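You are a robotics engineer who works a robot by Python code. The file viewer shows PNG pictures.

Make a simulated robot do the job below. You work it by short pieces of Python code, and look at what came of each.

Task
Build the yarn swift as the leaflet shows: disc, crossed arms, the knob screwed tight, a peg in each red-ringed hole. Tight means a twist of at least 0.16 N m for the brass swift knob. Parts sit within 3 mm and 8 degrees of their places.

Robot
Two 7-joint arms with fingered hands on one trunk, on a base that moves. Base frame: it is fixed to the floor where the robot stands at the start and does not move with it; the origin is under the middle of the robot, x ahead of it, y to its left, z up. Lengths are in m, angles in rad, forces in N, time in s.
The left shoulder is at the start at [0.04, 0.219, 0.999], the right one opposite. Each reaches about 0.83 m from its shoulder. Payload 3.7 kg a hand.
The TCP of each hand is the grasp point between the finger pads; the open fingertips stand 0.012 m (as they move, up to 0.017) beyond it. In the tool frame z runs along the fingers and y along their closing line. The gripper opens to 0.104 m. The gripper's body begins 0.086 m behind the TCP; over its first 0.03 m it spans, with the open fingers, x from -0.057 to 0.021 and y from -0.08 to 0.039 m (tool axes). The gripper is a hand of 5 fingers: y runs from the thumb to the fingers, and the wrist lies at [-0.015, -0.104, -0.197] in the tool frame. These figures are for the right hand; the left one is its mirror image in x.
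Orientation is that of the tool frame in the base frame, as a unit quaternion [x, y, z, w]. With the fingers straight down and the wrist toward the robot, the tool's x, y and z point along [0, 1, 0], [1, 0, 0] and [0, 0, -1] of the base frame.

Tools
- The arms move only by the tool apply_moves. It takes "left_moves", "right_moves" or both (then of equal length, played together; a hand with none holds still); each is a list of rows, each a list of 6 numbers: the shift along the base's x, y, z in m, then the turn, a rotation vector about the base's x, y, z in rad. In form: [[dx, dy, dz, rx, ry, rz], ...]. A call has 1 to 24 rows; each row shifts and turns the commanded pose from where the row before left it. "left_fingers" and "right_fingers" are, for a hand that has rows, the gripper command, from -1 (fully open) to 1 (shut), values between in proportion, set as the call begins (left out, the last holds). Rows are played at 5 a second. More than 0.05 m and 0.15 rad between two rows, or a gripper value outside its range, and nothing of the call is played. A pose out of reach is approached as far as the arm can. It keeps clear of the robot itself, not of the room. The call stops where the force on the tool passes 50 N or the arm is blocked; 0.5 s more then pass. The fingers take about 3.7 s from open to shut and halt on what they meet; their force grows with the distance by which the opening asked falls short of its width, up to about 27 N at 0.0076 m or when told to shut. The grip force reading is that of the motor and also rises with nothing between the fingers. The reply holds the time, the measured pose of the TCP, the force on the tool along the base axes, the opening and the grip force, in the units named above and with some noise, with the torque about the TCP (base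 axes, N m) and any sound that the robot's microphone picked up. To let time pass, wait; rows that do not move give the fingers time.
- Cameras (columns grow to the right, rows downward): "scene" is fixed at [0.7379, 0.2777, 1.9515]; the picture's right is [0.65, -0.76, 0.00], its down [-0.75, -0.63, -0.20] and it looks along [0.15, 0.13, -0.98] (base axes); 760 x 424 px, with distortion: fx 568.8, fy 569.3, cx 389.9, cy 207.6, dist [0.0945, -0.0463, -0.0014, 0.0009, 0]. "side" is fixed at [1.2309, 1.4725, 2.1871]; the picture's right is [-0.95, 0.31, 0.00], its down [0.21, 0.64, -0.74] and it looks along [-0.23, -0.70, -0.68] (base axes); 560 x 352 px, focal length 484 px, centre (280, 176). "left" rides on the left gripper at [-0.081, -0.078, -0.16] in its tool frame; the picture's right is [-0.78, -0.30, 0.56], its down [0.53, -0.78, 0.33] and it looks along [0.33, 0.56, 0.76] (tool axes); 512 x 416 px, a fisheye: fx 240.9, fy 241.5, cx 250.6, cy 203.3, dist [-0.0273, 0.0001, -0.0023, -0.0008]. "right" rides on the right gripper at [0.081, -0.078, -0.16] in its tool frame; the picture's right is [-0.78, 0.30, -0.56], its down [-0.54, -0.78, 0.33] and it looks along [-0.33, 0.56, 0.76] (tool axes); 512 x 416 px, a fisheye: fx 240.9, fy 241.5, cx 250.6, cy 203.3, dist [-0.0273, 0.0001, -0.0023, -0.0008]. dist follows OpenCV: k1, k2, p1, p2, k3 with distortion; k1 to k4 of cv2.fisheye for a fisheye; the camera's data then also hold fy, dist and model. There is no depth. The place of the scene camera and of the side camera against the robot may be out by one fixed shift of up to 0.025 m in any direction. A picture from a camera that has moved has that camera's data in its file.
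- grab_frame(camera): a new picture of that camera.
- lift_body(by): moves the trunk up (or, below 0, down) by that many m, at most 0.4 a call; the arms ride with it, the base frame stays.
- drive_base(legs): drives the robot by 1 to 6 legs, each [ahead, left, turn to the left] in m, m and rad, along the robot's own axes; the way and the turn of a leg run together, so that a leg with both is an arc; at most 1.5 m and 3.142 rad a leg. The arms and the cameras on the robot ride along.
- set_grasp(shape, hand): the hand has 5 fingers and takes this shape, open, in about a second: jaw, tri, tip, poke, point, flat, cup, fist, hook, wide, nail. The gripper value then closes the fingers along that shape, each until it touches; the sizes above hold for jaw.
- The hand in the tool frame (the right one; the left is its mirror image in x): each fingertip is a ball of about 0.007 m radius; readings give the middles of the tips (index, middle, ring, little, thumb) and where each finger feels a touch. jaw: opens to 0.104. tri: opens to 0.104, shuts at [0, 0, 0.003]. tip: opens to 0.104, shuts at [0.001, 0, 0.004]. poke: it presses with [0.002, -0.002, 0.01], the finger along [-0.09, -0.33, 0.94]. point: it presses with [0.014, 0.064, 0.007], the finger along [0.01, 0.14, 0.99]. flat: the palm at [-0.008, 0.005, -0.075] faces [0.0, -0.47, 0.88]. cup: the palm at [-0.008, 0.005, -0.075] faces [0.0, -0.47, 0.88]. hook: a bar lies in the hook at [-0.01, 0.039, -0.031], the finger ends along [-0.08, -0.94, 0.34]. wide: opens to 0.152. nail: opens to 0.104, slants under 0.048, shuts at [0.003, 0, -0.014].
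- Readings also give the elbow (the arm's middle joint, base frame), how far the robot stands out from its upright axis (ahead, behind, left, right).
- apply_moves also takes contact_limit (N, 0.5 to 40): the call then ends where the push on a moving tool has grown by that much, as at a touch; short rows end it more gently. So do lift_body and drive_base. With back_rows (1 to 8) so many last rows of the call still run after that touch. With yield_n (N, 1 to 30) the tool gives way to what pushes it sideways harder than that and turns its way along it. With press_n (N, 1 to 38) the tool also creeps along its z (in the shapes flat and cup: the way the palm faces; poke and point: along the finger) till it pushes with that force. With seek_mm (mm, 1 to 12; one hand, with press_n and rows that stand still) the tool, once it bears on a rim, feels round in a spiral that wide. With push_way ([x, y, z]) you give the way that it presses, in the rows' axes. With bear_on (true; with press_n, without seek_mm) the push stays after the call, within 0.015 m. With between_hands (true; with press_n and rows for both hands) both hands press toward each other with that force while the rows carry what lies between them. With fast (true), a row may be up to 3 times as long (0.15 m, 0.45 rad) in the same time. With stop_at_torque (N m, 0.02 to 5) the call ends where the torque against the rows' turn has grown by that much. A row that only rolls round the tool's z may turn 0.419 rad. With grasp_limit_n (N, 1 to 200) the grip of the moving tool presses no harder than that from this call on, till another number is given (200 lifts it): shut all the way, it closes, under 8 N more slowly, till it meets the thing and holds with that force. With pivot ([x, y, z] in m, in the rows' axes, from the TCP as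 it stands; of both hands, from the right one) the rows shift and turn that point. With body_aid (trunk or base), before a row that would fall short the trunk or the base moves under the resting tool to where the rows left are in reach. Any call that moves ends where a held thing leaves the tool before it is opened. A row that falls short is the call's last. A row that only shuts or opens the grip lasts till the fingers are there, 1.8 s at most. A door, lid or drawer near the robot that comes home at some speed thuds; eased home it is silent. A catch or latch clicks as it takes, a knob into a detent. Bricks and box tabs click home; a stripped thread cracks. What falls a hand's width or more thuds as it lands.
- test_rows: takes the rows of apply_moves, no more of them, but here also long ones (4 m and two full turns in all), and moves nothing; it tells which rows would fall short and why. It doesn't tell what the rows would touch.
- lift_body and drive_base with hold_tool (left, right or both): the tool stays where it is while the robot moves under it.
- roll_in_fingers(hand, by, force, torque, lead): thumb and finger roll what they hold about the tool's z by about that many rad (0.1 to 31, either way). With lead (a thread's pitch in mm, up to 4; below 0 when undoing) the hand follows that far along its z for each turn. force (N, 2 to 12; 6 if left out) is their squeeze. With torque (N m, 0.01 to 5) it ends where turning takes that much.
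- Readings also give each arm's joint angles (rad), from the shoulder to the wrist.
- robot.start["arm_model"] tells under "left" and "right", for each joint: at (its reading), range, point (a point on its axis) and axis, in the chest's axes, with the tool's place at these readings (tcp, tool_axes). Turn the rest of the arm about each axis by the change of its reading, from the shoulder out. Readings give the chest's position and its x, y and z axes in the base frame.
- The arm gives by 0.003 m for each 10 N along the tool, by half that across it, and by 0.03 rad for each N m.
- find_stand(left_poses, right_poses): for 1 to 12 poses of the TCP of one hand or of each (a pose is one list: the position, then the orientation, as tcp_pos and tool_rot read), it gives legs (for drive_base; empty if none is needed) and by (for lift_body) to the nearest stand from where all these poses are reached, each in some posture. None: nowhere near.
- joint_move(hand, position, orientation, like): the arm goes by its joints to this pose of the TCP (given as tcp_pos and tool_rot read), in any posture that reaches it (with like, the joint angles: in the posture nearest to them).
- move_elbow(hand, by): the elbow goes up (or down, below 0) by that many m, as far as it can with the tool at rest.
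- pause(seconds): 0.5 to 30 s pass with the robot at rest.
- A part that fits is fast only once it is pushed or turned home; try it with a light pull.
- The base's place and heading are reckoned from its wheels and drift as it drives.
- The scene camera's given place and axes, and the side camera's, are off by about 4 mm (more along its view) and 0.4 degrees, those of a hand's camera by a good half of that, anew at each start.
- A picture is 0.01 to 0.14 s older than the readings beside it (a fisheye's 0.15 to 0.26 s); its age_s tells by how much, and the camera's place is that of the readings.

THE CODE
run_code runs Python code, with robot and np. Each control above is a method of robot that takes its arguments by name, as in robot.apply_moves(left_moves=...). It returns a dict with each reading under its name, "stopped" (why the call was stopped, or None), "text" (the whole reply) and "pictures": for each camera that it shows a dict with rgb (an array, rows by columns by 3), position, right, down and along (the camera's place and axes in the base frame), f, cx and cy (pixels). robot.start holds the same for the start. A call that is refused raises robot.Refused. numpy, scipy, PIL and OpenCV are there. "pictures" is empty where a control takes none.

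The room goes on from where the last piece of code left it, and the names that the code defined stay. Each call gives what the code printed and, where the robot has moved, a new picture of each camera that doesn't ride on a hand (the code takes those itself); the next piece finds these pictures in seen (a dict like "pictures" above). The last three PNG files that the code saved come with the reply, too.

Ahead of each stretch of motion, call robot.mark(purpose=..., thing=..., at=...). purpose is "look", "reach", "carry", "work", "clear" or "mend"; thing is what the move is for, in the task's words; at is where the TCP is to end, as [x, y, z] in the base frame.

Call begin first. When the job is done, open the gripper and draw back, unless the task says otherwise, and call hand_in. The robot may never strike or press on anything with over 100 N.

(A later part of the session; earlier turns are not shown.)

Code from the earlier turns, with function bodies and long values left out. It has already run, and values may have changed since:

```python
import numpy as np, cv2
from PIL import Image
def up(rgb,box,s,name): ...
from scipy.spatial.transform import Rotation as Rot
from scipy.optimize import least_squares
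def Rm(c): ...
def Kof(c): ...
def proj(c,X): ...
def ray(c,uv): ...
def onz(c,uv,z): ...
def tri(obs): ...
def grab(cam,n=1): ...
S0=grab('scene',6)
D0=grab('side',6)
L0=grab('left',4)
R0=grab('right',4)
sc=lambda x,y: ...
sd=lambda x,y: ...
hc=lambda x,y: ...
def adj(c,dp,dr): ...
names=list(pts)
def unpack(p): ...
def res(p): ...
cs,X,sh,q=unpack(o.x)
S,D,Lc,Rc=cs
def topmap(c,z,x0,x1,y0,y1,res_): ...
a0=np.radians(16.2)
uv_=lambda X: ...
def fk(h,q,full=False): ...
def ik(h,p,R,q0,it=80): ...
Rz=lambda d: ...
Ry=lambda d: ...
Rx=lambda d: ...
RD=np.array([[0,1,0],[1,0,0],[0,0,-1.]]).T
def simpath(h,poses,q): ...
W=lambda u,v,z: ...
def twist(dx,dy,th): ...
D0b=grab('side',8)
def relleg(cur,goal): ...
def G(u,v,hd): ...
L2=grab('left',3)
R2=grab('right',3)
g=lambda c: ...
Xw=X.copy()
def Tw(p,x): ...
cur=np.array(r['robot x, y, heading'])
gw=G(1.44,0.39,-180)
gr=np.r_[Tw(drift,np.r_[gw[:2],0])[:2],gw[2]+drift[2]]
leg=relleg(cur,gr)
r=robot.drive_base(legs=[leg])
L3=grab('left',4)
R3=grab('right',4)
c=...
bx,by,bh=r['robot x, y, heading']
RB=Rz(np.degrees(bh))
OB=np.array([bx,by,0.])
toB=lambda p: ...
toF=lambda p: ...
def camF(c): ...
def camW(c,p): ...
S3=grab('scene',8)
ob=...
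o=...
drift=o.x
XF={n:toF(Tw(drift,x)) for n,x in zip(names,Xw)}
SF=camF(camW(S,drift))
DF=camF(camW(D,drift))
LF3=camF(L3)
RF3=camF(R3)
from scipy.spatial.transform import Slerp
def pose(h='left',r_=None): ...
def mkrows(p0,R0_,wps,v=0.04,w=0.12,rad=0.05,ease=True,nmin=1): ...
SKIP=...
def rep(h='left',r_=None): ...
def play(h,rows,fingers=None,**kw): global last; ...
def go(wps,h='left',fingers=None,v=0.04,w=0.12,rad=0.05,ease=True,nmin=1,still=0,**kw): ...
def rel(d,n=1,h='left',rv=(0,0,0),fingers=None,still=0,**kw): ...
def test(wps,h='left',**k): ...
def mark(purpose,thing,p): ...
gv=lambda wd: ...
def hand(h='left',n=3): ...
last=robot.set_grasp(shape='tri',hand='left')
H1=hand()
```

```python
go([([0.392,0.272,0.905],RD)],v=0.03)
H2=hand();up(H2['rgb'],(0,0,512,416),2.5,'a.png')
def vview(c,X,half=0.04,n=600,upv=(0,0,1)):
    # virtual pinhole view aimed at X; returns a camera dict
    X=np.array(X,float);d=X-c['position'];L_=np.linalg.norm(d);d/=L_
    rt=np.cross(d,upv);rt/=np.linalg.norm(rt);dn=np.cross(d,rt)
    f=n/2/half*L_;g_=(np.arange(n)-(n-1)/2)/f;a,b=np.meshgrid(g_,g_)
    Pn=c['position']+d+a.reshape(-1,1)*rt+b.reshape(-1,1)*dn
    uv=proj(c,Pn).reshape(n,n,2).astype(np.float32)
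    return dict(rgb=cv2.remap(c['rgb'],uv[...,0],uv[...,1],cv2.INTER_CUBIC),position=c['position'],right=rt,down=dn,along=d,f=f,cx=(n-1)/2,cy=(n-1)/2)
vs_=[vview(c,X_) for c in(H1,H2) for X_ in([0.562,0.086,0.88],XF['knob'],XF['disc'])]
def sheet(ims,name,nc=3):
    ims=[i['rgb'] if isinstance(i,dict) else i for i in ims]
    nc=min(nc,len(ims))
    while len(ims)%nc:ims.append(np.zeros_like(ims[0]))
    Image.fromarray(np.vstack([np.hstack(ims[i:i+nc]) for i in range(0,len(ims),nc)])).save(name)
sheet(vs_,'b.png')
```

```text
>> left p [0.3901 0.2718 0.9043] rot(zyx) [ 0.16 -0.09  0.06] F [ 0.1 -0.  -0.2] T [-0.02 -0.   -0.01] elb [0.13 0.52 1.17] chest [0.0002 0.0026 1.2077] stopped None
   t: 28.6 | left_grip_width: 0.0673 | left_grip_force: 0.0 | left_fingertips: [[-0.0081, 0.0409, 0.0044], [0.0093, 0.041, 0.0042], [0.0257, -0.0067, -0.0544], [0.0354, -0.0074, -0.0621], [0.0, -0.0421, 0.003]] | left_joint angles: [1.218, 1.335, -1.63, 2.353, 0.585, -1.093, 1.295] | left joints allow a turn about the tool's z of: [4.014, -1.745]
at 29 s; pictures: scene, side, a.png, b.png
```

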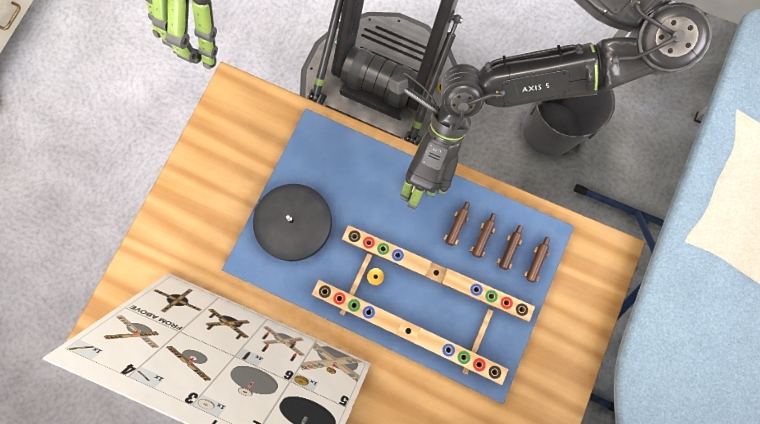

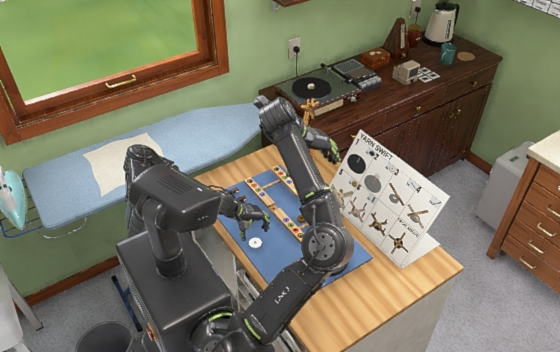

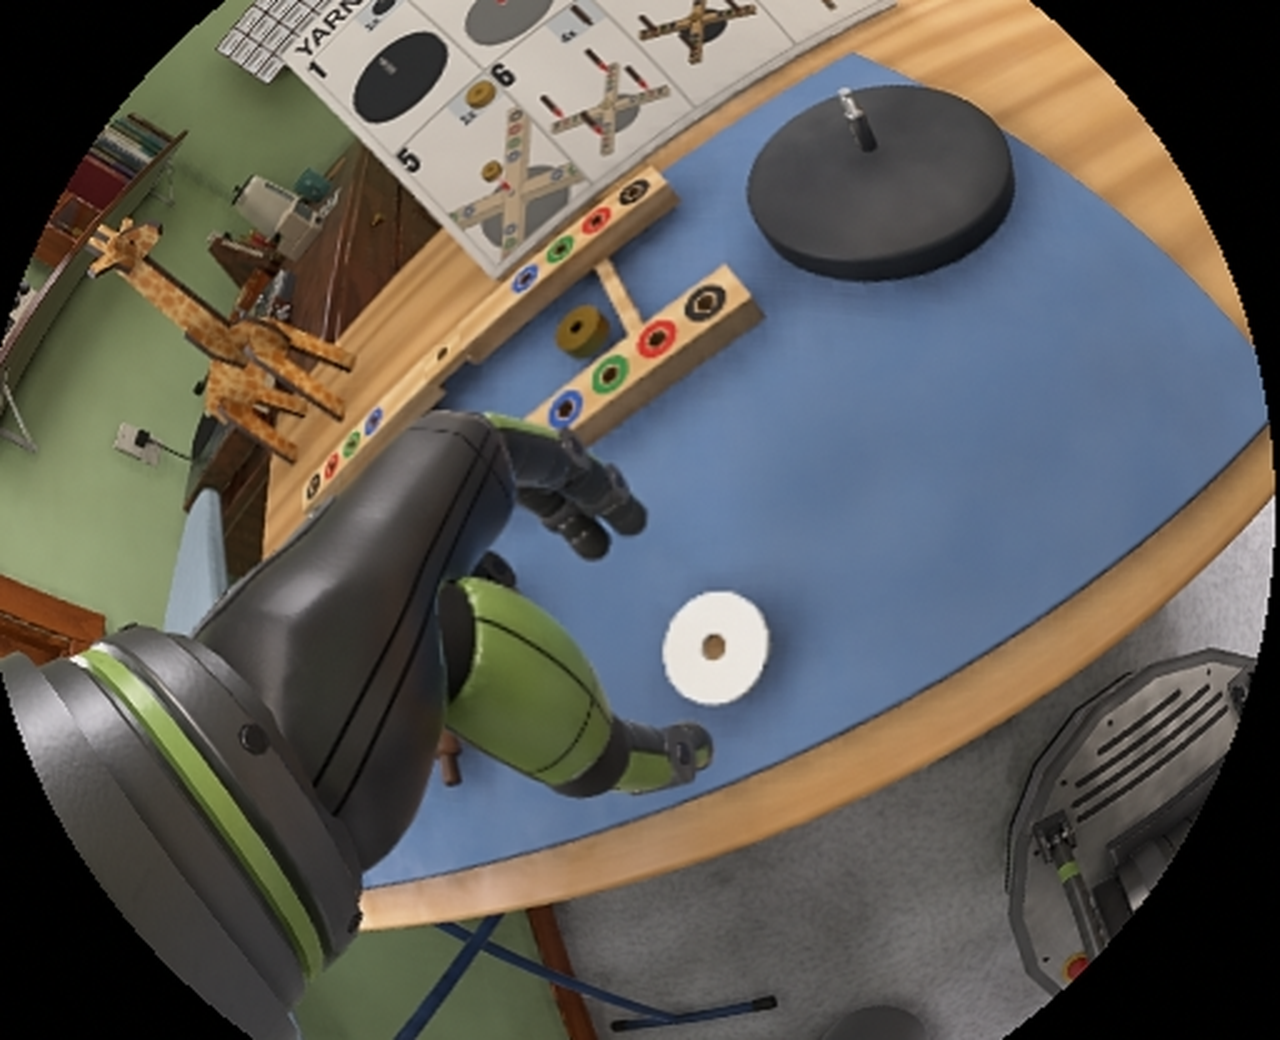

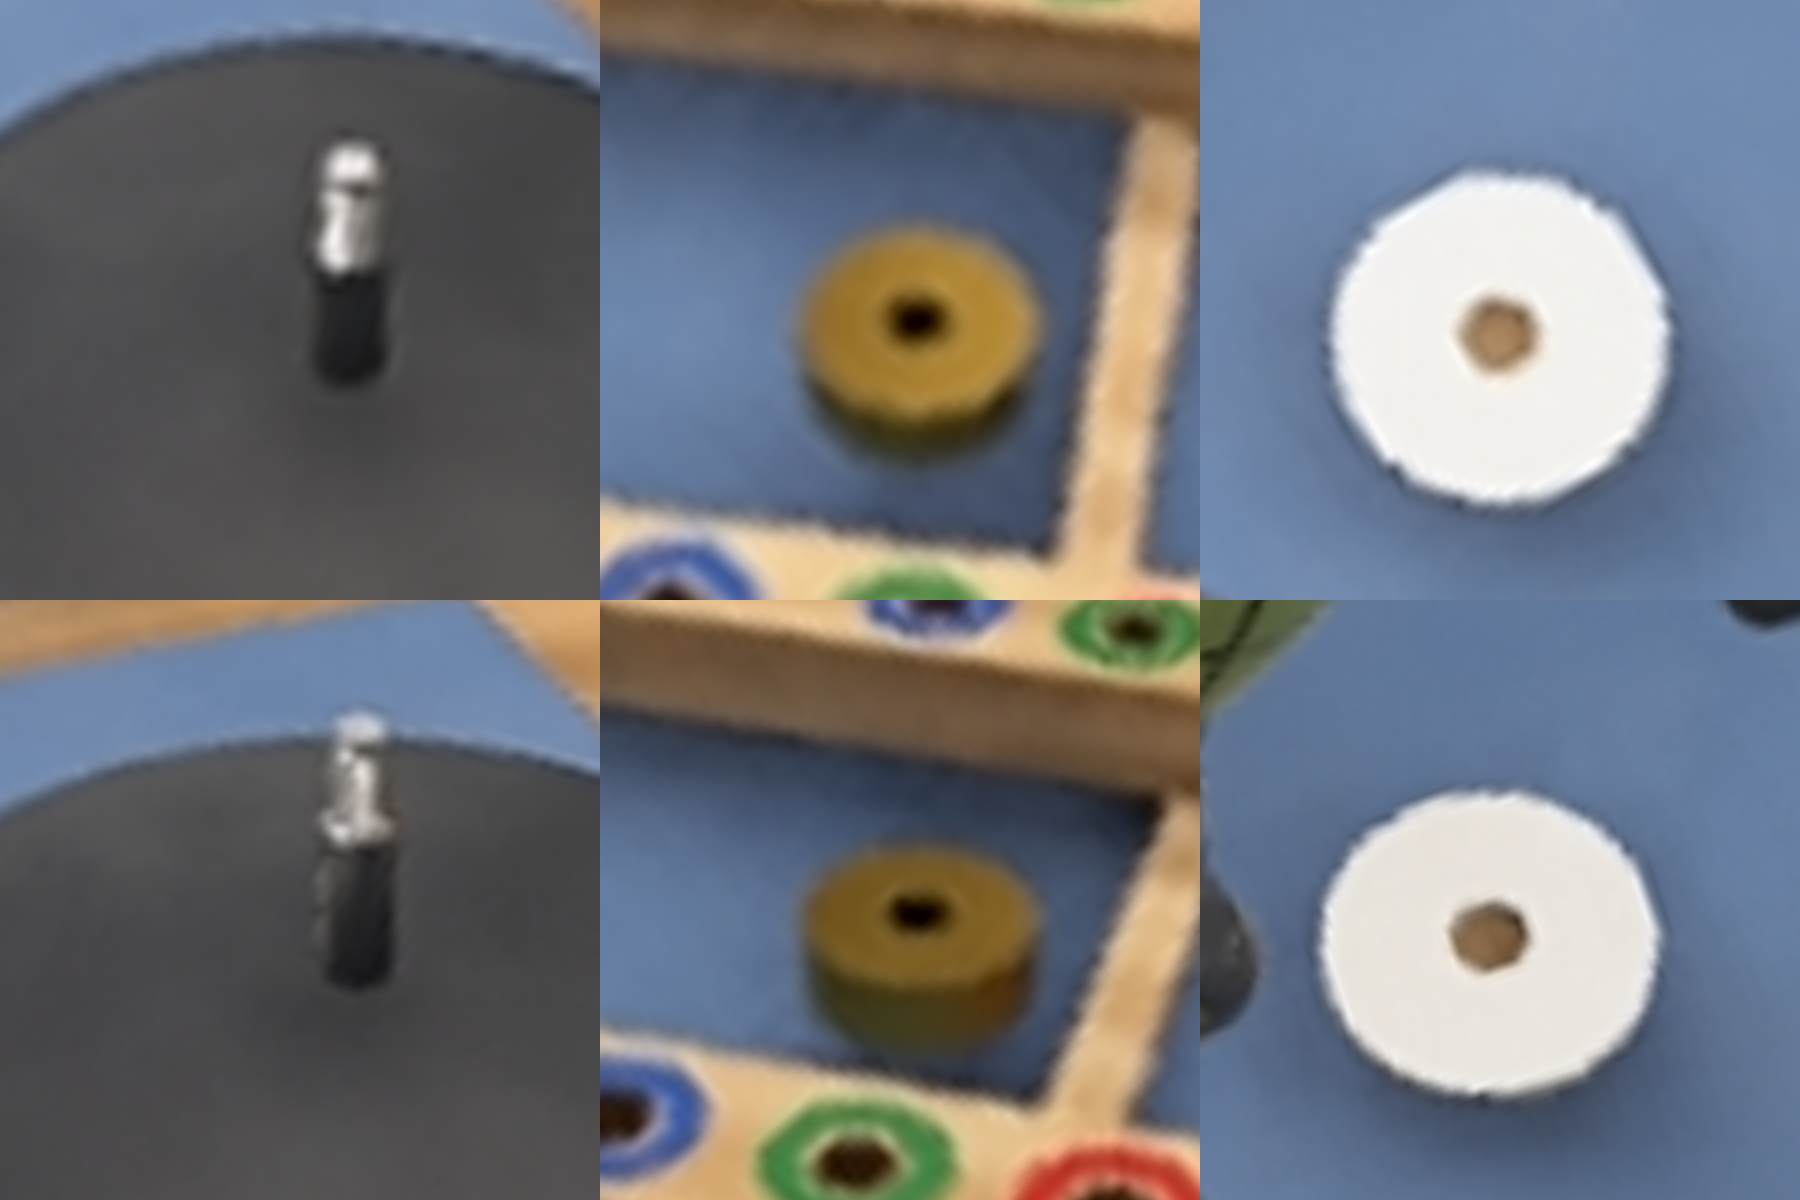

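```python
from scipy.ndimage import map_coordinates,gaussian_filter1d,gaussian_filter
def samp(img,uv):return map_coordinates(img,[uv[:,1],uv[:,0]],order=1,cval=np.nan)
def lum(c,wt=(.3,.59,.11)):return c['rgb'].astype(float)@np.array(wt)
def circ(c,X0_,r0,sign=1,wt=(.3,.59,.11),search=0.006,dr=0.003,ax=None,angs=None,show=False):
    # circle edge in the plane through X0_; sign=+1: brighter outside
    img=gaussian_filter(lum(c,wt),0.5);e1,e2=ax if ax is not None else (np.array([1.,0,0]),np.array([0,1.,0]))
    a=np.linspace(0,2*np.pi,48,endpoint=False) if angs is None else np.radians(angs);dirs=np.outer(np.cos(a),e1)+np.outer(np.sin(a),e2)
    Xc=np.array(X0_,float)
    if search>0:
        g_=np.arange(-search,search+1e-9,0.001);off=np.array([x*e1+y*e2 for x in g_ for y in g_])
        f=lambda rr:samp(img,proj(c,(Xc+off[:,None]+rr*dirs[None]).reshape(-1,3))).reshape(len(off),-1)
        s=np.nan_to_num(np.clip(sign*(f(r0+.0015)-f(r0-.0015)),-30,40)).mean(1);Xc=Xc+off[np.argmax(s)]
    for it in range(3):
        rs=r0+np.linspace(-dr,dr,41)
        pr=samp(img,proj(c,(Xc+rs[None,:,None]*dirs[:,None]).reshape(-1,3))).reshape(len(a),-1)
        gr=np.nan_to_num(sign*np.gradient(pr,axis=1));gr=gaussian_filter1d(gr,1.5,axis=1);mx=gr.max(1)
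        ww=np.clip(gr-0.5*mx[:,None],0,None);re=(ww*rs).sum(1)/(ww.sum(1)+1e-9);ok=(mx>0.35*np.percentile(mx,75))&(mx>0.15)&(np.abs(re-r0)<dr*.85)
        if ok.sum()<8:return None
        A=np.c_[np.cos(a),np.sin(a),np.ones(len(a))][ok];w_=np.ones(ok.sum())
        for k in range(8):
            s=np.linalg.lstsq(A*w_[:,None],re[ok]*w_,rcond=None)[0];e=re[ok]-A@s;w_=1/np.sqrt(1+(e/.0004)**2)
        Ept=Xc+re[ok,None]*dirs[ok]
        Xc=Xc+s[0]*e1+s[1]*e2
    return dict(X=Xc,r=s[2],q=float((np.abs(e)<.0008).sum()/len(a)),uv=proj(c,Xc)[0],euv=proj(c,Ept[np.abs(e)<.0008]))
RS=np.array([-.17,-.14,-.11,-.08,.08,.11,.14,.17])
def rings(p):return np.array([p[0],p[1],p[2]])+np.outer(RS,[-np.sin(p[3]),np.cos(p[3]),0])
pA=np.array([.536,.375,.8655,0.010]);pB=np.array([.6557,.370,.8715,-.006])
rawW=lambda c:camF(camW(c,drift))
S0c=lambda c:adj(rawW(c),SF['position']-rawW(S0)['position'],np.zeros(3))
D0c=lambda c:adj(rawW(c),DF['position']-rawW(D0)['position'],np.zeros(3))
views=[('S',S0c(S3)),('D',D0c(D0b)),('L',LF3),('R',RF3),('L',H1),('L',H2)]
OBS=[]
for vi,(k,c) in enumerate(views):
    out=[]
    for an,p in(('A',pA),('B',pB)):
        for i,x in enumerate(rings(p)):
            f=circ(c,x,0.0115,search=.008)
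            if f and f['q']>(.8 if k!='D' else .6):OBS.append((vi,an,i,f['uv']));out.append(f"{an}{i}:{(f['X']-x)[0]*1e3:.1f},{(f['X']-x)[1]*1e3:.1f} r{f['r']*1e3:.1f}")
    f=circ(c,XF['disc'],0.022,sign=-1,search=.008);OBS.append((vi,'disc',0,f['uv']));out.append(f"disc {f['X']} {f['r']:.4f} {f['q']:.2f}")
    print(k,' | '.join(out))
p,R=H2['pose'];print((H2['position']-p)@R,Rm(H2)@R);p,R=H1['pose'];print((H1['position']-p)@R,Rm(H1)@R)
def draw(c,Xs,col=(255,0,0),closed=False,dots=False):
    uv=(proj(c,Xs)*16).round().astype(np.int32)
    if dots:
        for u in uv:cv2.circle(c['rgb'],tuple(int(x) for x in u),40,col,-1,cv2.LINE_AA,4)
    else:cv2.polylines(c['rgb'],[uv],closed,col,1,cv2.LINE_AA,4)
def circle3(X_,r_,e1=(1,0,0),e2=(0,1,0)):
    a=np.linspace(0,2*np.pi,49);return np.array(X_)+r_*(np.outer(np.cos(a),e1)+np.outer(np.sin(a),e2))
p,R=H2['pose'];vv=vview(H2,p,0.06,1000)
for t in H2['tips'][[0,1,4]]:draw(vv,circle3(p+R@t,.007,vv['right'],vv['down']))
sheet([vv],'a.png')
```

```text
S A0:-1.8,0.1 r11.2 | A1:-1.8,0.1 r11.1 | A2:-1.9,0.0 r11.2 | A3:-2.0,-0.0 r11.3 | A4:-2.1,-0.4 r11.2 | A5:-2.2,-0.7 r11.2 | A6:-2.2,-0.6 r11.2 | A7:-2.2,-0.7 r11.1 | B0:-1.9,-0.2 r11.3 | B1:-1.8,-0.2 r11.2 | B2:-1.8,-0.4 r11.3 | B3:-2.0,-0.3 r11.2 | B4:-1.8,-0.7 r11.2 | B5:-1.7,-0.8 r11.3 | B6:-1.7,-0.9 r11.3 | B7:-1.6,-0.9 r11.1 | disc [0.389  0.2715 0.8581] 0.0224 0.98
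D A0:2.7,3.7 r10.9 | A1:2.7,4.1 r10.4 | A2:2.7,4.0 r10.4 | A3:2.2,4.0 r10.6 | A4:3.0,4.0 r10.4 | A5:2.6,4.7 r11.0 | A6:2.6,4.0 r10.6 | A7:2.7,5.0 r10.6 | B0:2.3,3.2 r11.0 | B2:3.0,4.0 r11.0 | B3:3.4,4.1 r10.5 | B4:4.4,2.8 r10.6 | B5:4.3,4.2 r10.4 | B6:3.9,4.2 r10.3 | B7:4.4,4.5 r10.6 | disc [0.3927 0.2757 0.8581] 0.0228 0.94
L A0:-0.8,1.9 r11.3 | A1:-0.7,2.4 r11.0 | A2:-0.9,1.8 r10.9 | A3:-1.0,2.0 r11.2 | A4:-1.4,1.6 r10.9 | A6:-1.2,1.3 r10.6 | A7:-1.0,1.5 r10.9 | B0:-0.7,1.6 r11.0 | B1:-0.9,1.3 r10.9 | B2:-0.3,1.1 r11.0 | B3:-0.3,1.6 r10.4 | B4:0.4,1.6 r10.8 | B5:0.7,0.8 r10.7 | disc [0.3893 0.2736 0.8581] 0.0222 0.96
R A0:1.6,0.8 r10.9 | A1:1.8,0.3 r10.8 | A2:2.1,0.3 r10.9 | A3:1.5,-0.3 r10.9 | A6:1.2,-3.0 r10.8 | B1:1.0,0.1 r10.9 | B2:2.3,0.1 r10.7 | B3:1.6,-0.6 r11.1 | B4:1.5,-1.5 r10.9 | B5:1.6,-1.8 r11.0 | B6:1.0,-1.6 r10.6 | disc [0.3926 0.2711 0.8581] 0.0222 0.88
L A0:-4.0,-1.9 r11.2 | A1:-3.9,-2.1 r11.2 | A2:-3.8,-2.3 r11.1 | A3:-3.8,-2.0 r11.1 | B0:-2.5,-2.5 r11.3 | B1:-2.4,-2.4 r11.1 | B2:-2.2,-2.5 r11.0 | B3:-2.1,-2.4 r11.0 | disc [0.3869 0.2693 0.8581] 0.0222 1.00
L A0:-4.0,-2.8 r11.3 | A1:-3.8,-2.9 r11.2 | A2:-3.7,-2.9 r11.3 | A3:-3.5,-2.8 r11.2 | B0:-1.6,-3.7 r11.3 | B2:-0.8,-3.2 r11.0 | B3:-0.6,-2.6 r11.1 | B6:1.3,-0.0 r10.7 | disc [0.3862 0.269  0.8581] 0.0223 1.00
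[-0.0802 -0.078  -0.1609] [[-0.7775 -0.2958  0.555 ]
 [ 0.5335 -0.7775  0.3331]
 [ 0.333   0.555   0.7623]]
[-0.0814 -0.0784 -0.1587] [[-0.7756 -0.2941  0.5585]
 [ 0.5336 -0.7781  0.3314]
 [ 0.3371  0.5551  0.7605]]
at 29 s; pictures: a.png
```

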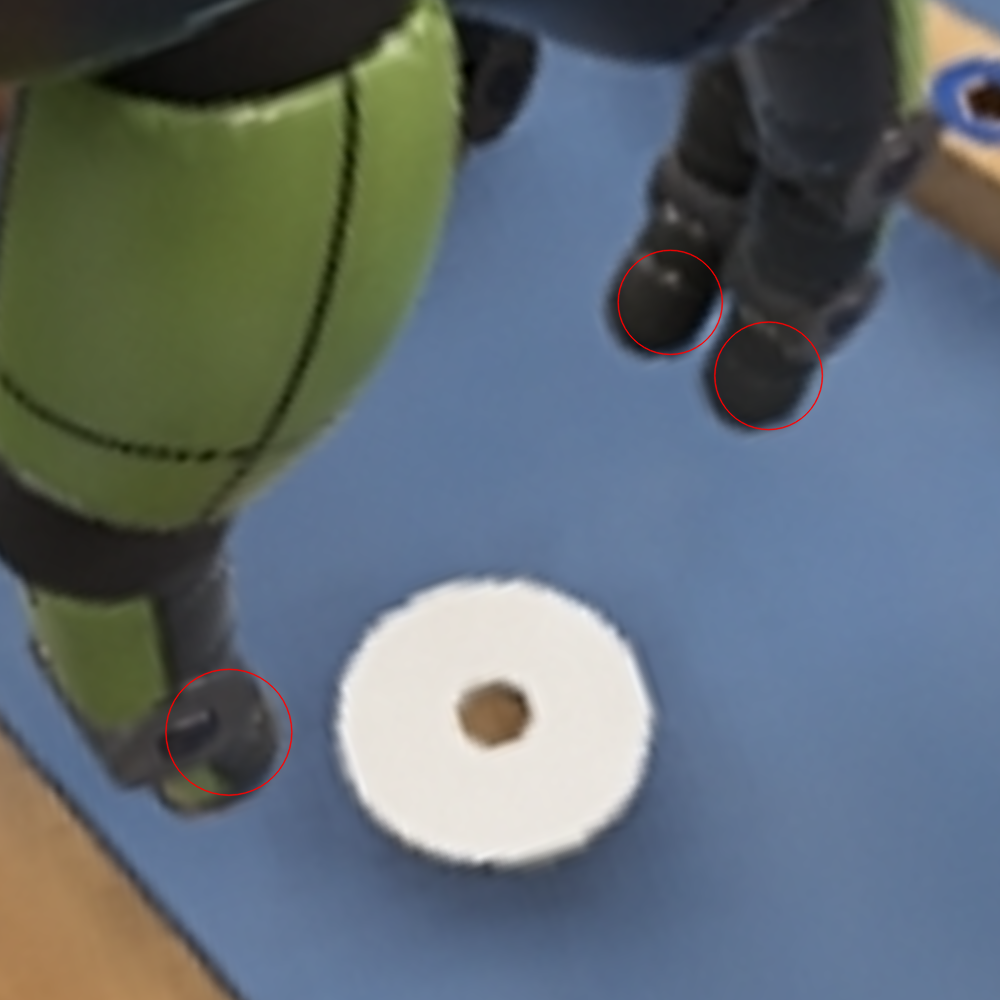

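```python
MP=np.array([-0.081,-0.078,-0.160]);MR=np.array([[-0.777,-0.296,0.556],[0.534,-0.778,0.332],[0.334,0.555,0.762]]);u_,s_,v_=np.linalg.svd(MR);MR=u_@v_
def toolof(c):
    R1_=Rm(c).T@MR;p1_=c['position']-R1_@MP
    if 'pose' not in c:return p1_,R1_
    p2,R2_=c['pose'];return (p1_+p2)/2,Rot.from_matrix([R1_,R2_]).mean().as_matrix()
def hcam(c,he,e=np.zeros(6)):
    p,R=toolof(c);p=p+e[:3];R=Rot.from_rotvec(e[3:]).as_matrix()@R
    d=dict(c);d['position']=p+R@(MP+he[:3]);d['right'],d['down'],d['along']=MR@Rot.from_rotvec(he[3:]).as_matrix().T@R.T;d['tool']=(p,R);d['raw']=c;return d
tipuv=[proj(H2,H2['position']+ray(vv,u))[0] for u in[(757,378),(660,303)]];tipX=H2['tips'][:2]
views=[('S',rawW(S3)),('D',rawW(D0b)),('L',LF3),('R',RF3),('L',H1),('L',H2),('L0',rawW(L0)),('R0',rawW(R0))]
for vi in(6,7):
    c=views[vi][1]
    for an,p in(('A',pA),('B',pB)):
        for i,x in enumerate(rings(p)):
            f=circ(c,x,0.0112,search=.008)
            if f and f['q']>.55:OBS.append((vi,an,i,f['uv']))
    OBS.append((vi,'disc',0,circ(c,XF['disc'],0.022,sign=-1,search=.01)['uv']))
back=lambda v,c,u:proj(c,c['position']+ray(v,u))[0]
OBS+=[(4,'top',0,back(vs_[0],H1,(353,163))),(5,'top',0,back(vs_[3],H2,(360,127))),(4,'knob',0,back(vs_[1],H1,(319,321))),(5,'knob',0,back(vs_[4],H2,(320,315)))]
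for vi in(0,2,3):
    c=views[vi][1];cc=S0c(S3) if vi==0 else c
    f=circ(cc,XF['knob'],0.016,sign=-1,wt=(1,0,-1));OBS.append((vi,'knob',0,f['uv']));print(f['r'],f['q'])
PT={'disc':XF['disc'],'top':np.array([.558,.082,.9]),'knob':XF['knob']}
def solveBA():
    global HE,CAMS,pA,pB,BAp
    nv=len(views);pn=list(PT)
    def un(x):
        he=x[:6];dw=x[6:9];sh=x[9:12];e=x[12:12+6*nv].reshape(nv,6);k=12+6*nv
        a=x[k:k+4];b=x[k+4:k+8];pt=dict(zip(pn,x[k+8:].reshape(-1,3)));cs_=[]
        for (kd,c),ee in zip(views,e):
            if kd[0]=='L':c=hcam(c,he,ee)
            else:c=adj(c,ee[:3]+(sh if kd in'SD' else 0),ee[3:])
            if kd in('S','D','L0','R0'):c=camW(c,dw)
            cs_.append(c)
        return he,dw,sh,e,a,b,pt,cs_
    def rs(x):
        he,dw,sh,e,a,b,pt,cs_=un(x);o_=[he[:3]/.0016,he[3:]/.003,dw/.02,sh/.015]
        for (kd,c),ee in zip(views,e):
            sp,sr={'L':(.0006,.002),'R':(.002,.004),'S':(.003,.005),'D':(.003,.005)}[kd[0]];o_+=[ee[:3]/sp,ee[3:]/sr]
        rg={'A':rings(a),'B':rings(b)}
        for vi in range(nv):
            ob=[o for o in OBS if o[0]==vi]
            o_.append(((proj(cs_[vi],[rg[n][i] if n in rg else pt[n] for _,n,i,_ in ob])-np.array([o[3] for o in ob]))/np.array([[.2 if o[1] in rg else .35] for o in ob])).ravel())
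        c=hcam(H2,he);p,R=c['tool'];o_.append((proj(c,p+tipX@R.T)-tipuv).ravel()/.8)
        return np.concatenate(o_)
    o=least_squares(rs,np.r_[np.zeros(12+6*nv),pA,pB,np.ravel([PT[n] for n in pn])],loss='soft_l1',f_scale=2,x_scale=.001)
    HE,dw,sh,e,pA,pB,pt,CAMS=un(o.x);PT.update(pt);sd_=np.sqrt(np.diag(np.linalg.inv(o.jac.T@o.jac)))
    print('cost',o.cost,len(o.fun),'HE',HE,sd_[:6],'dw',dw,'sh',sh);print(e);print('A',pA,'B',pB,PT,sd_[12+6*nv:])
solveBA()
for c in CAMS:
    print([ (None if f is None else (f['X'][:2],round(f['r'],4),round(f['q'],2))) for f in [circ(c,[.56,.083,z],.074,sign=1,wt=(0,0,1),search=.008) for z in(.862,)]])
```

```text
0.015702205097941513 1.0
0.01599280534325582 0.9791666666666666
0.015809958777011208 1.0
cost 29.174638403138246 298 HE [ 0.0015  0.0033  0.0007  0.0028 -0.0039 -0.001 ] [0.0008 0.0009 0.001  0.0016 0.0015 0.002 ] dw [ 0.0001 -0.0021 -0.0006] sh [ 0.0047 -0.0055 -0.0139]
[[ 0.001   0.0004 -0.0001  0.0019 -0.0018  0.0004]
 [-0.0008 -0.0006 -0.0004 -0.0025 -0.0009  0.0026]
 [-0.0001 -0.0004  0.0002 -0.0023  0.0004 -0.001 ]
 [-0.0022 -0.0028  0.003   0.0004  0.0023 -0.0008]
 [ 0.      0.0002 -0.0002  0.0006  0.0012  0.    ]
 [ 0.0003  0.0003 -0.0003 -0.      0.0007  0.0013]
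 [-0.     -0.      0.0001  0.0004  0.0004  0.0003]
 [ 0.0004  0.0004 -0.0005  0.0009 -0.002  -0.0021]]
A [0.5352 0.3734 0.8629 0.0118] B [ 0.6555  0.368   0.8699 -0.0072] {'disc': array([0.3895, 0.27  , 0.8552]), 'top': array([0.5598, 0.0815, 0.9063]), 'knob': array([0.5897, 0.2716, 0.8597])} [0.001  0.0008 0.0011 0.0024 0.001  0.0009 0.0011 0.0024 0.001  0.0008 0.0013 0.0023 0.0014 0.002  0.0011 0.0009 0.0013]
[(array([0.5606, 0.0839]), np.float64(0.0753), 0.98)]
[(array([0.5538, 0.0761]), np.float64(0.0756), 0.81)]
[(array([0.5573, 0.0852]), np.float64(0.0756), 0.71)]
[(array([0.5572, 0.082 ]), np.float64(0.0752), 0.88)]
[(array([0.5512, 0.0875]), np.float64(0.0745), 0.35)]
[(array([0.5581, 0.0821]), np.float64(0.0744), 0.58)]
[(array([0.5685, 0.084 ]), np.float64(0.0758), 0.46)]
[(array([0.5608, 0.0829]), np.float64(0.074), 0.46)]
at 29 s; pictures: none, as the robot has not moved
```

```python
Sc,Dc,C3,CR3,C1,C2=CAMS[:6]
print('matNL',tri([(C1,hc(930,150)),(C2,hc(853,52)),(C3,hc(1060,338)),(CR3,hc(478,519)),(CAMS[6],hc(635,614))]))
print('matFL',tri([(C1,hc(1256,470)),(C3,hc(1225,565)),(CR3,hc(355,776)),(Dc,sd(640,1008))]))
for nm,a,b in[('top',(353,163),(360,127)),('sh',(350,250),(358,222)),('foot',(349,357),(356,367))]:
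    o_=[]
    for c,raw,v,u in[(C1,H1,vs_[0],a),(C2,H2,vs_[3],b)]:
        d=ray(c,back(v,raw,u));t=(np.array([.560,.0828])-c['position'][:2])@d[:2]/(d[:2]@d[:2]);o_.append(c['position']+t*d)
    print(nm,o_)
def armbox(p,z):
    e=np.array([-np.sin(p[3]),np.cos(p[3]),0]);n=np.array([np.cos(p[3]),np.sin(p[3]),0]);c=np.array([p[0],p[1],z])
    return np.array([c+a*.19*e+b*.015*n for a,b in[(-1,-1),(-1,1),(1,1),(1,-1)]])
ims=[]
v=vview(C2,[.56,.083,.87],.09,800)
for z,r_ in[(.858,.075),(.842,.075),(.906,.004),(.888,.005),(.858,.005)]:draw(v,circle3([.560,.0828,z],r_))
ims.append(v)
v=vview(C2,[.54,.21,.855],.05,800)
for z in(.8625,.842):draw(v,armbox(pA,z),closed=True)
ims.append(v)
v=vview(C2,[.63,.31,.855],.08,800)
for z in(.8695,.855):draw(v,armbox(pB,z),closed=True)
for z in(.8597,.842):draw(v,circle3([*PT['knob'][:2],z],.016))
ims.append(v)
ims.append(vview(C1,[.535,.35,.855],.06,800))
sheet(ims,'a.png',2)
v=vview(C2,PT['disc'],.03,700);v2=dict(v);v2['rgb']=np.clip((v['rgb'].astype(float)-200)*5,0,255).astype(np.uint8)
sheet([v2,vview(CAMS[6],PT['disc'],.05,700),vview(CAMS[7],PT['disc'],.05,700),vview(C1,[.43,.375,.86],.06,700)],'b.png',2)
```

```text
matNL (array([ 0.697 , -0.001 ,  0.8428]), [array([-0.2, -0.1]), array([-0.5,  0.8]), array([-0.7,  0.1]), array([-0.2,  0.4]), array([-1.8,  0.7])])
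matFL (array([ 0.3383, -0.    ,  0.8438]), [array([-0.1, -0.1]), array([-0.2, -0.1]), array([-0.1,  0.4]), array([ 0.1, -0.1])])
top [array([0.5594, 0.0818, 0.9069]), array([0.5595, 0.0816, 0.9066])]
sh [array([0.5594, 0.0819, 0.891 ]), array([0.5595, 0.0816, 0.8924])]
foot [array([0.5593, 0.0817, 0.8701]), array([0.5594, 0.0815, 0.8693])]
at 29 s; pictures: a.png, b.png
```

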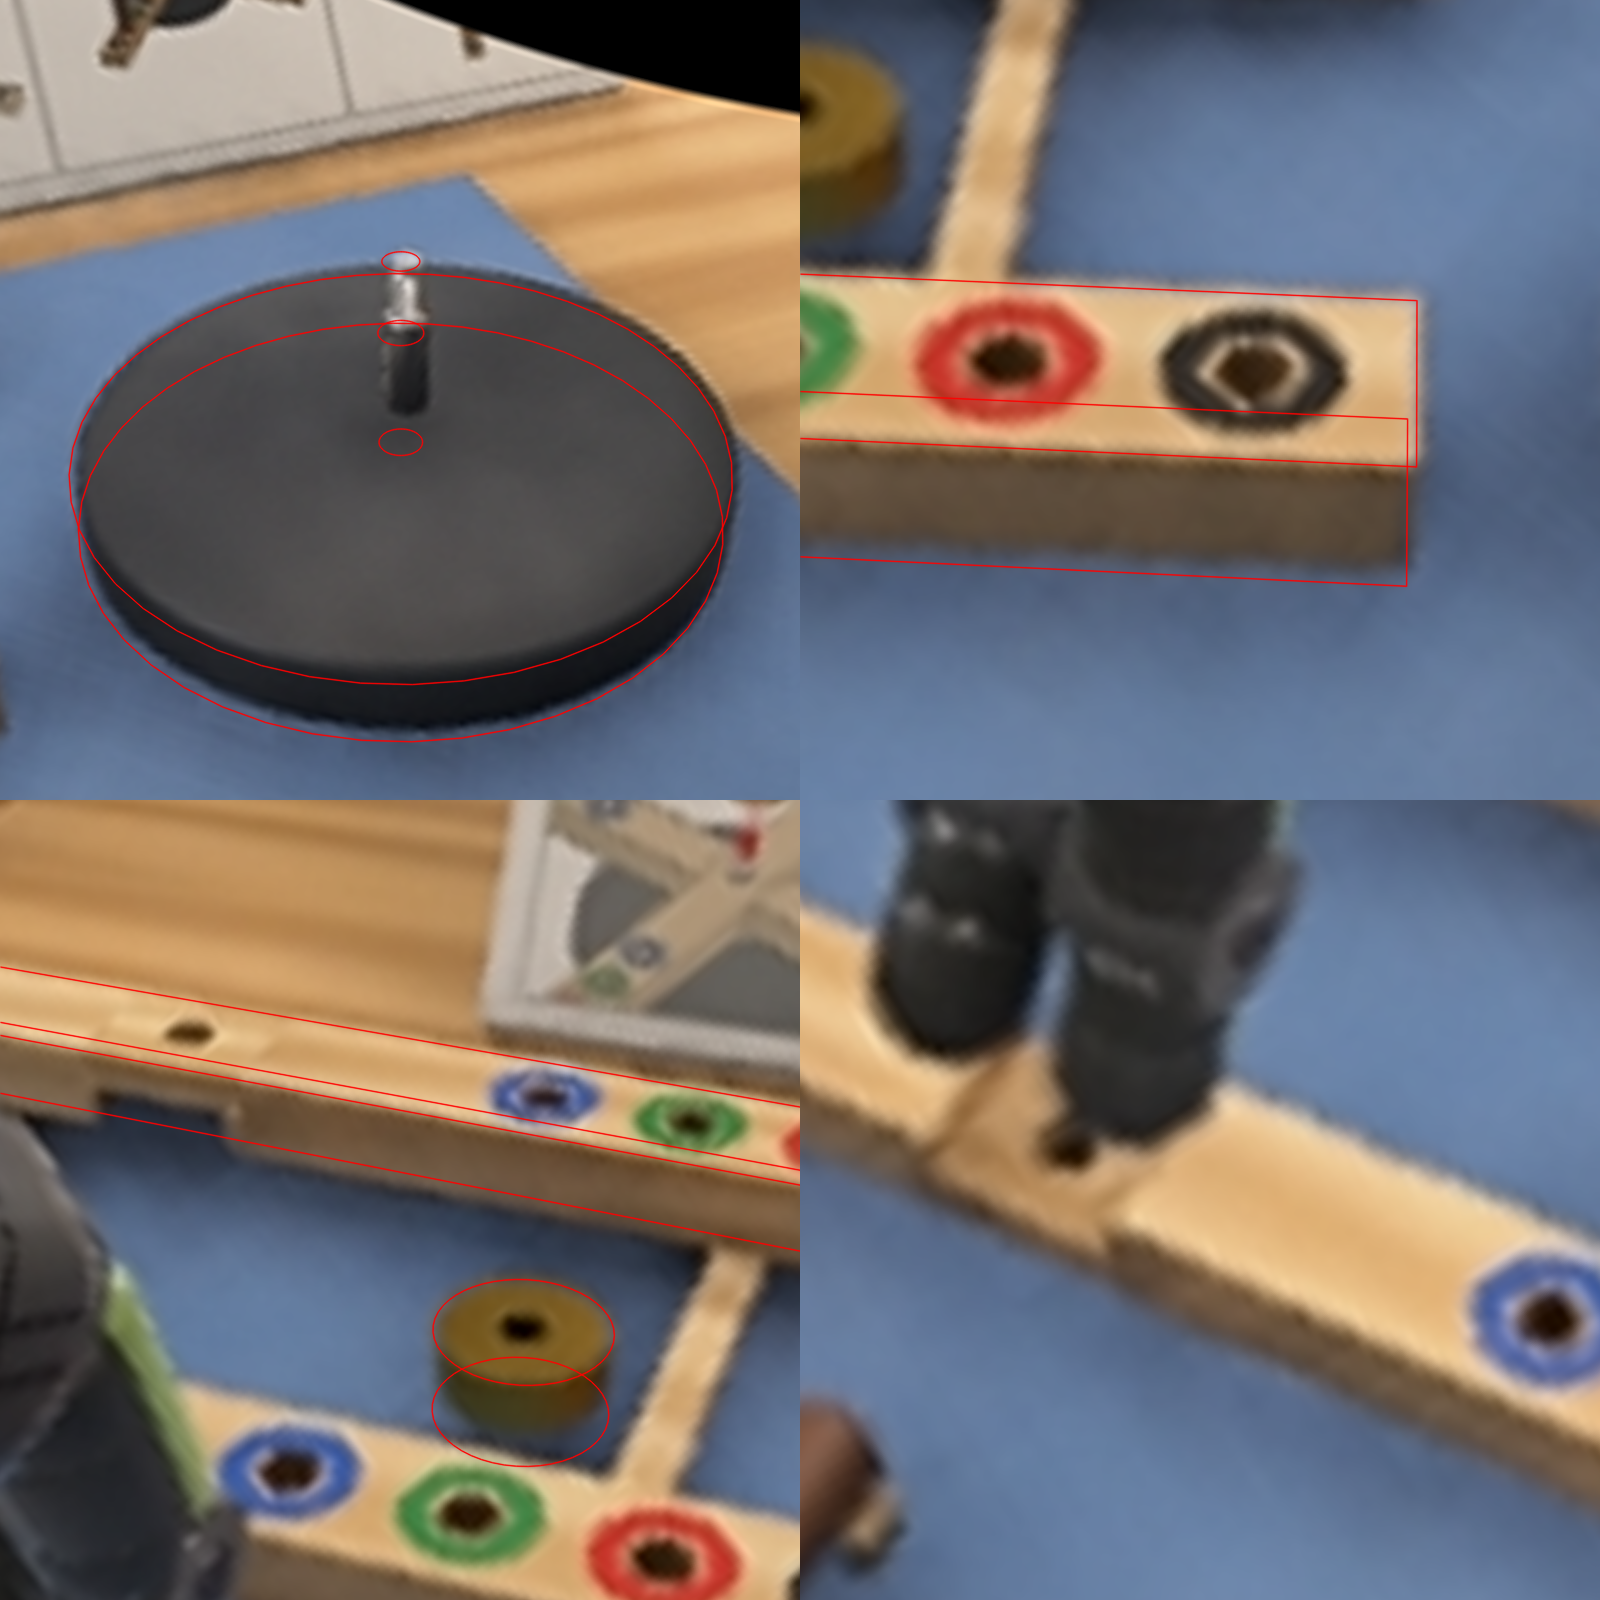

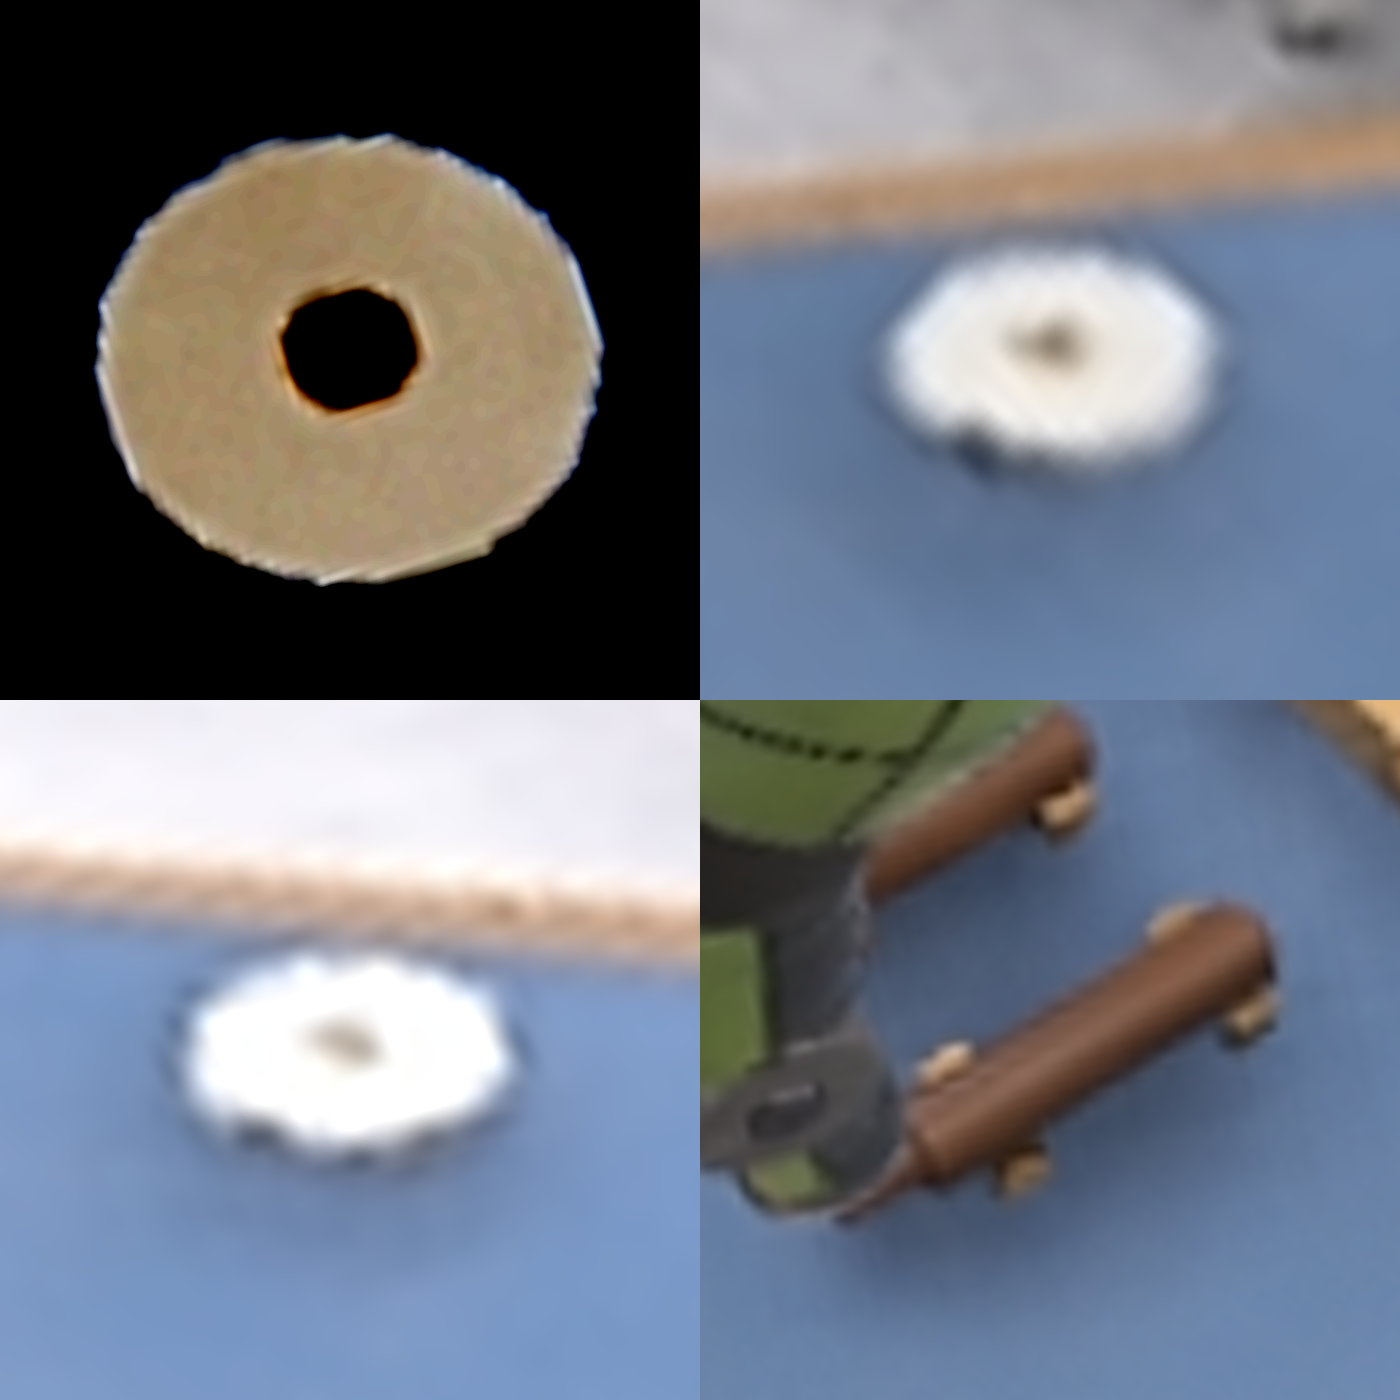

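```python
ZM=0.8445
def look(n=3):
    return hcam(hand('left',n),HE)
S_dp=None
def scene(n=4):
    c=rawW(grab('scene',n));ref=rawW(S3);d=dict(c)
    d['position']=Sc['position']+c['position']-ref['position'];d['right'],d['down'],d['along']=Rm(c)@Rm(ref).T@Rm(Sc);return d
go([([0.3895,0.2697,0.8587],RD)],fingers=gv(0.058),v=0.015)
c=look();p,R=c['tool'];f=circ(c,PT['disc'],.022,sign=-1);print(f['X'],f['r'],f['q'],(f['X']-p)@R)
C4=c
sheet([vview(c,p,.05,800)],'a.png')
```

```text
>> left p [0.3915 0.2694 0.8602] rot(zyx) [ 0.16 -0.09  0.06] F [-0.3  0.1 -0.4] T [-0.02  0.06  0.02] elb [0.14 0.52 1.16] chest [0.0003 0.0026 1.2077] stopped None
   t: 30.1 | left_grip_width: 0.0573 | left_grip_force: 0.1 | left_fingertips: [[-0.0076, 0.0363, 0.0041], [0.0089, 0.0357, 0.0036], [0.0257, -0.0067, -0.0544], [0.0354, -0.0074, -0.0621], [0.0003, -0.0368, 0.0031]] | left_joint angles: [1.108, 1.281, -1.667, 2.276, 0.433, -1.033, 1.372] | left joints allow a turn about the tool's z of: [0.698, -1.745]
[0.3902 0.2676 0.8552] 0.0218877052824167 1.0 [-0.002  -0.0014  0.0046]
at 30 s; pictures: scene, side, a.png
```

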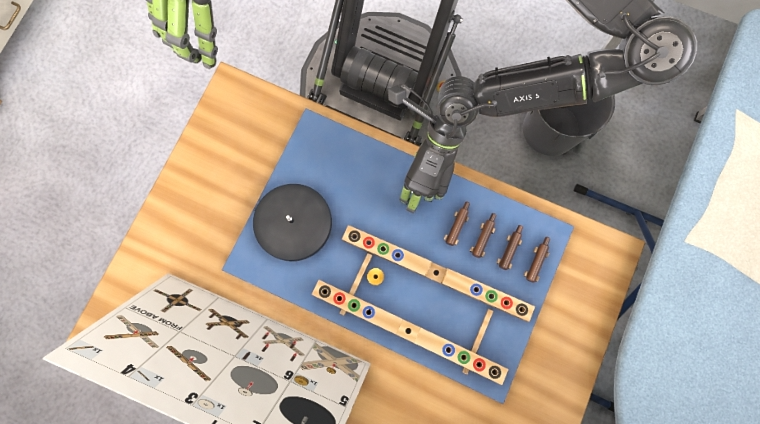

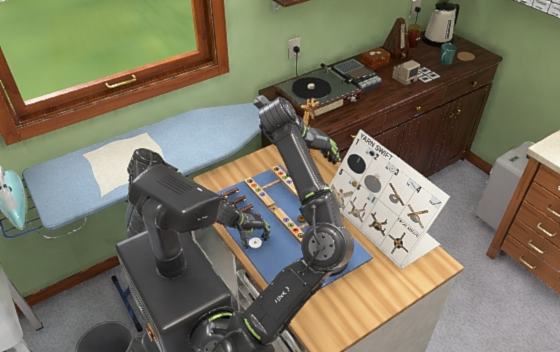

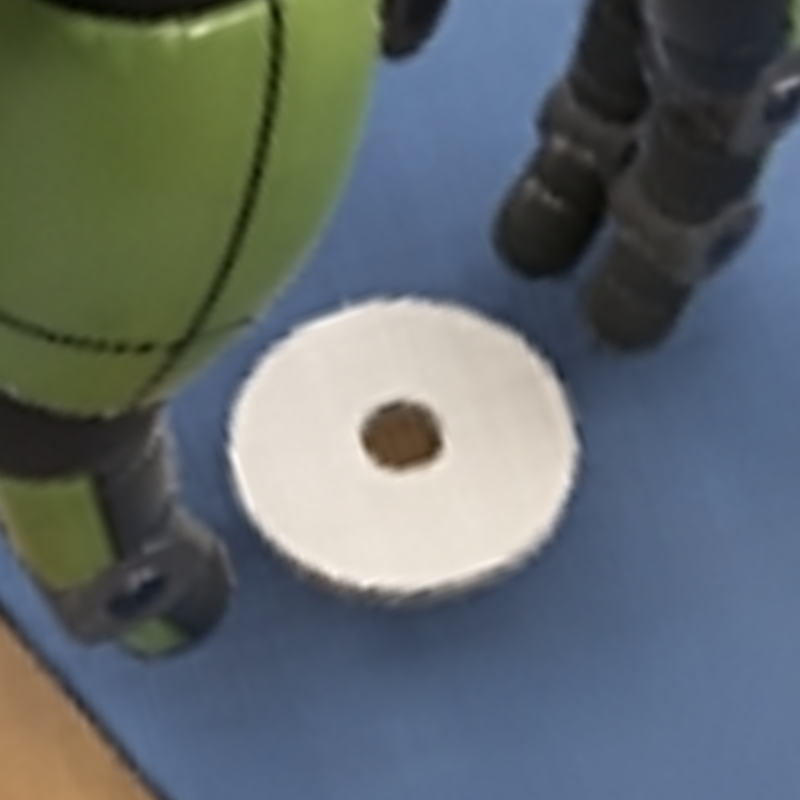

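```python
def localize(c,Xs,qmin=.8,sp=.0012,sr=.003):
    ob=[]
    for x in Xs:
        u=proj(c,x)[0]
        if not(5<u[0]<507 and 5<u[1]<411):continue
        f=circ(c,x,.0112,search=.005)
        if f and f['q']>qmin and abs(f['r']-.0112)<.0006:ob.append((x,f['uv']))
    Xo=np.array([o[0] for o in ob]);uo=np.array([o[1] for o in ob])
    o=least_squares(lambda e:np.r_[e[:3]/sp,e[3:]/sr,(proj(hcam(c['raw'],HE,e),Xo)-uo).ravel()/.2],np.zeros(6),x_scale=.001,loss='soft_l1',f_scale=2)
    print('loc n',len(ob),'e',o.x,'rms',np.sqrt(np.mean(o.fun[6:]**2))*.2);return hcam(c['raw'],HE,o.x)
c=localize(C4,np.r_[rings(pA),rings(pB)]);p,R=c['tool'];print(p)
for z in(.853,.855,.857):
    f=circ(c,[.39,.269,z],.022,sign=-1);g_=circ(c,f['X'],.0052,sign=1,search=.002,dr=.002);print(z,f['X'],f['r'],g_['X'],g_['r'],(f['X']-p)@R)
```

```text
loc n 5 e [-0.0007  0.0014  0.0018  0.0002 -0.0013  0.0014] rms 0.05766178190433635
[0.3909 0.2711 0.8616]
0.853 [0.3914 0.271  0.853 ] 0.022436313511612547 [0.3913 0.2712 0.853 ] 0.00528588210409431 [-0.0001  0.0004  0.0086]
0.855 [0.3905 0.27   0.855 ] 0.0221687862578267 [0.3904 0.2702 0.855 ] 0.005222796823299331 [-0.0011 -0.0005  0.0066]
0.857 [0.3896 0.2691 0.857 ] 0.02190070685317476 [0.3895 0.2693 0.857 ] 0.005159252635219695 [-0.002  -0.0014  0.0046]
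at 30 s; pictures: none, as the robot has not moved
```

```python
rel([-0.0005,-0.0014,-0.0026],1,fingers=1,still=7,grasp_limit_n=6)
c=look();p,R=c['tool'];f=circ(c,p+R@[0,0,.004],.022,sign=-1);print(f['X'],f['r'],f['q'],(f['X']-p)@R)
sheet([vview(c,p,.05,800)],'a.png')
```

```text
>> left p [0.3913 0.2699 0.8609] rot(zyx) [ 0.17 -0.06 -0.09] F [-0.2  0.5  6.2] T [ 0.01  0.15 -0.02] elb [0.14 0.52 1.16] chest [0.0006 0.0026 1.2073] stopped None
   t: 32.2 | left_mean force: [0.06, -0.06, 4.58] | left_grip_width: 0.0362 | left_grip_force: 6.0 | left_fingertips: [[-0.0087, 0.0238, 0.0041], [0.0094, 0.0224, 0.0046], [0.024, -0.0072, -0.0614], [0.0346, -0.0076, -0.0667], [-0.0003, -0.0291, 0.003]] | left_touch: [[-0.0074, 0.0196, 0.004], [0.0079, 0.0183, 0.0046], -, -, [-0.0022, -0.0292, 0.0077]] | left_joint angles: [1.107, 1.276, -1.667, 2.274, 0.431, -1.033, 1.374] | left joints allow a turn about the tool's z of: [0.698, -1.745]
[0.3902 0.2691 0.8563] 0.02215284976646275 0.8541666666666666 [-0.0005 -0.0007  0.004 ]
at 32 s; pictures: scene, side, a.png
```

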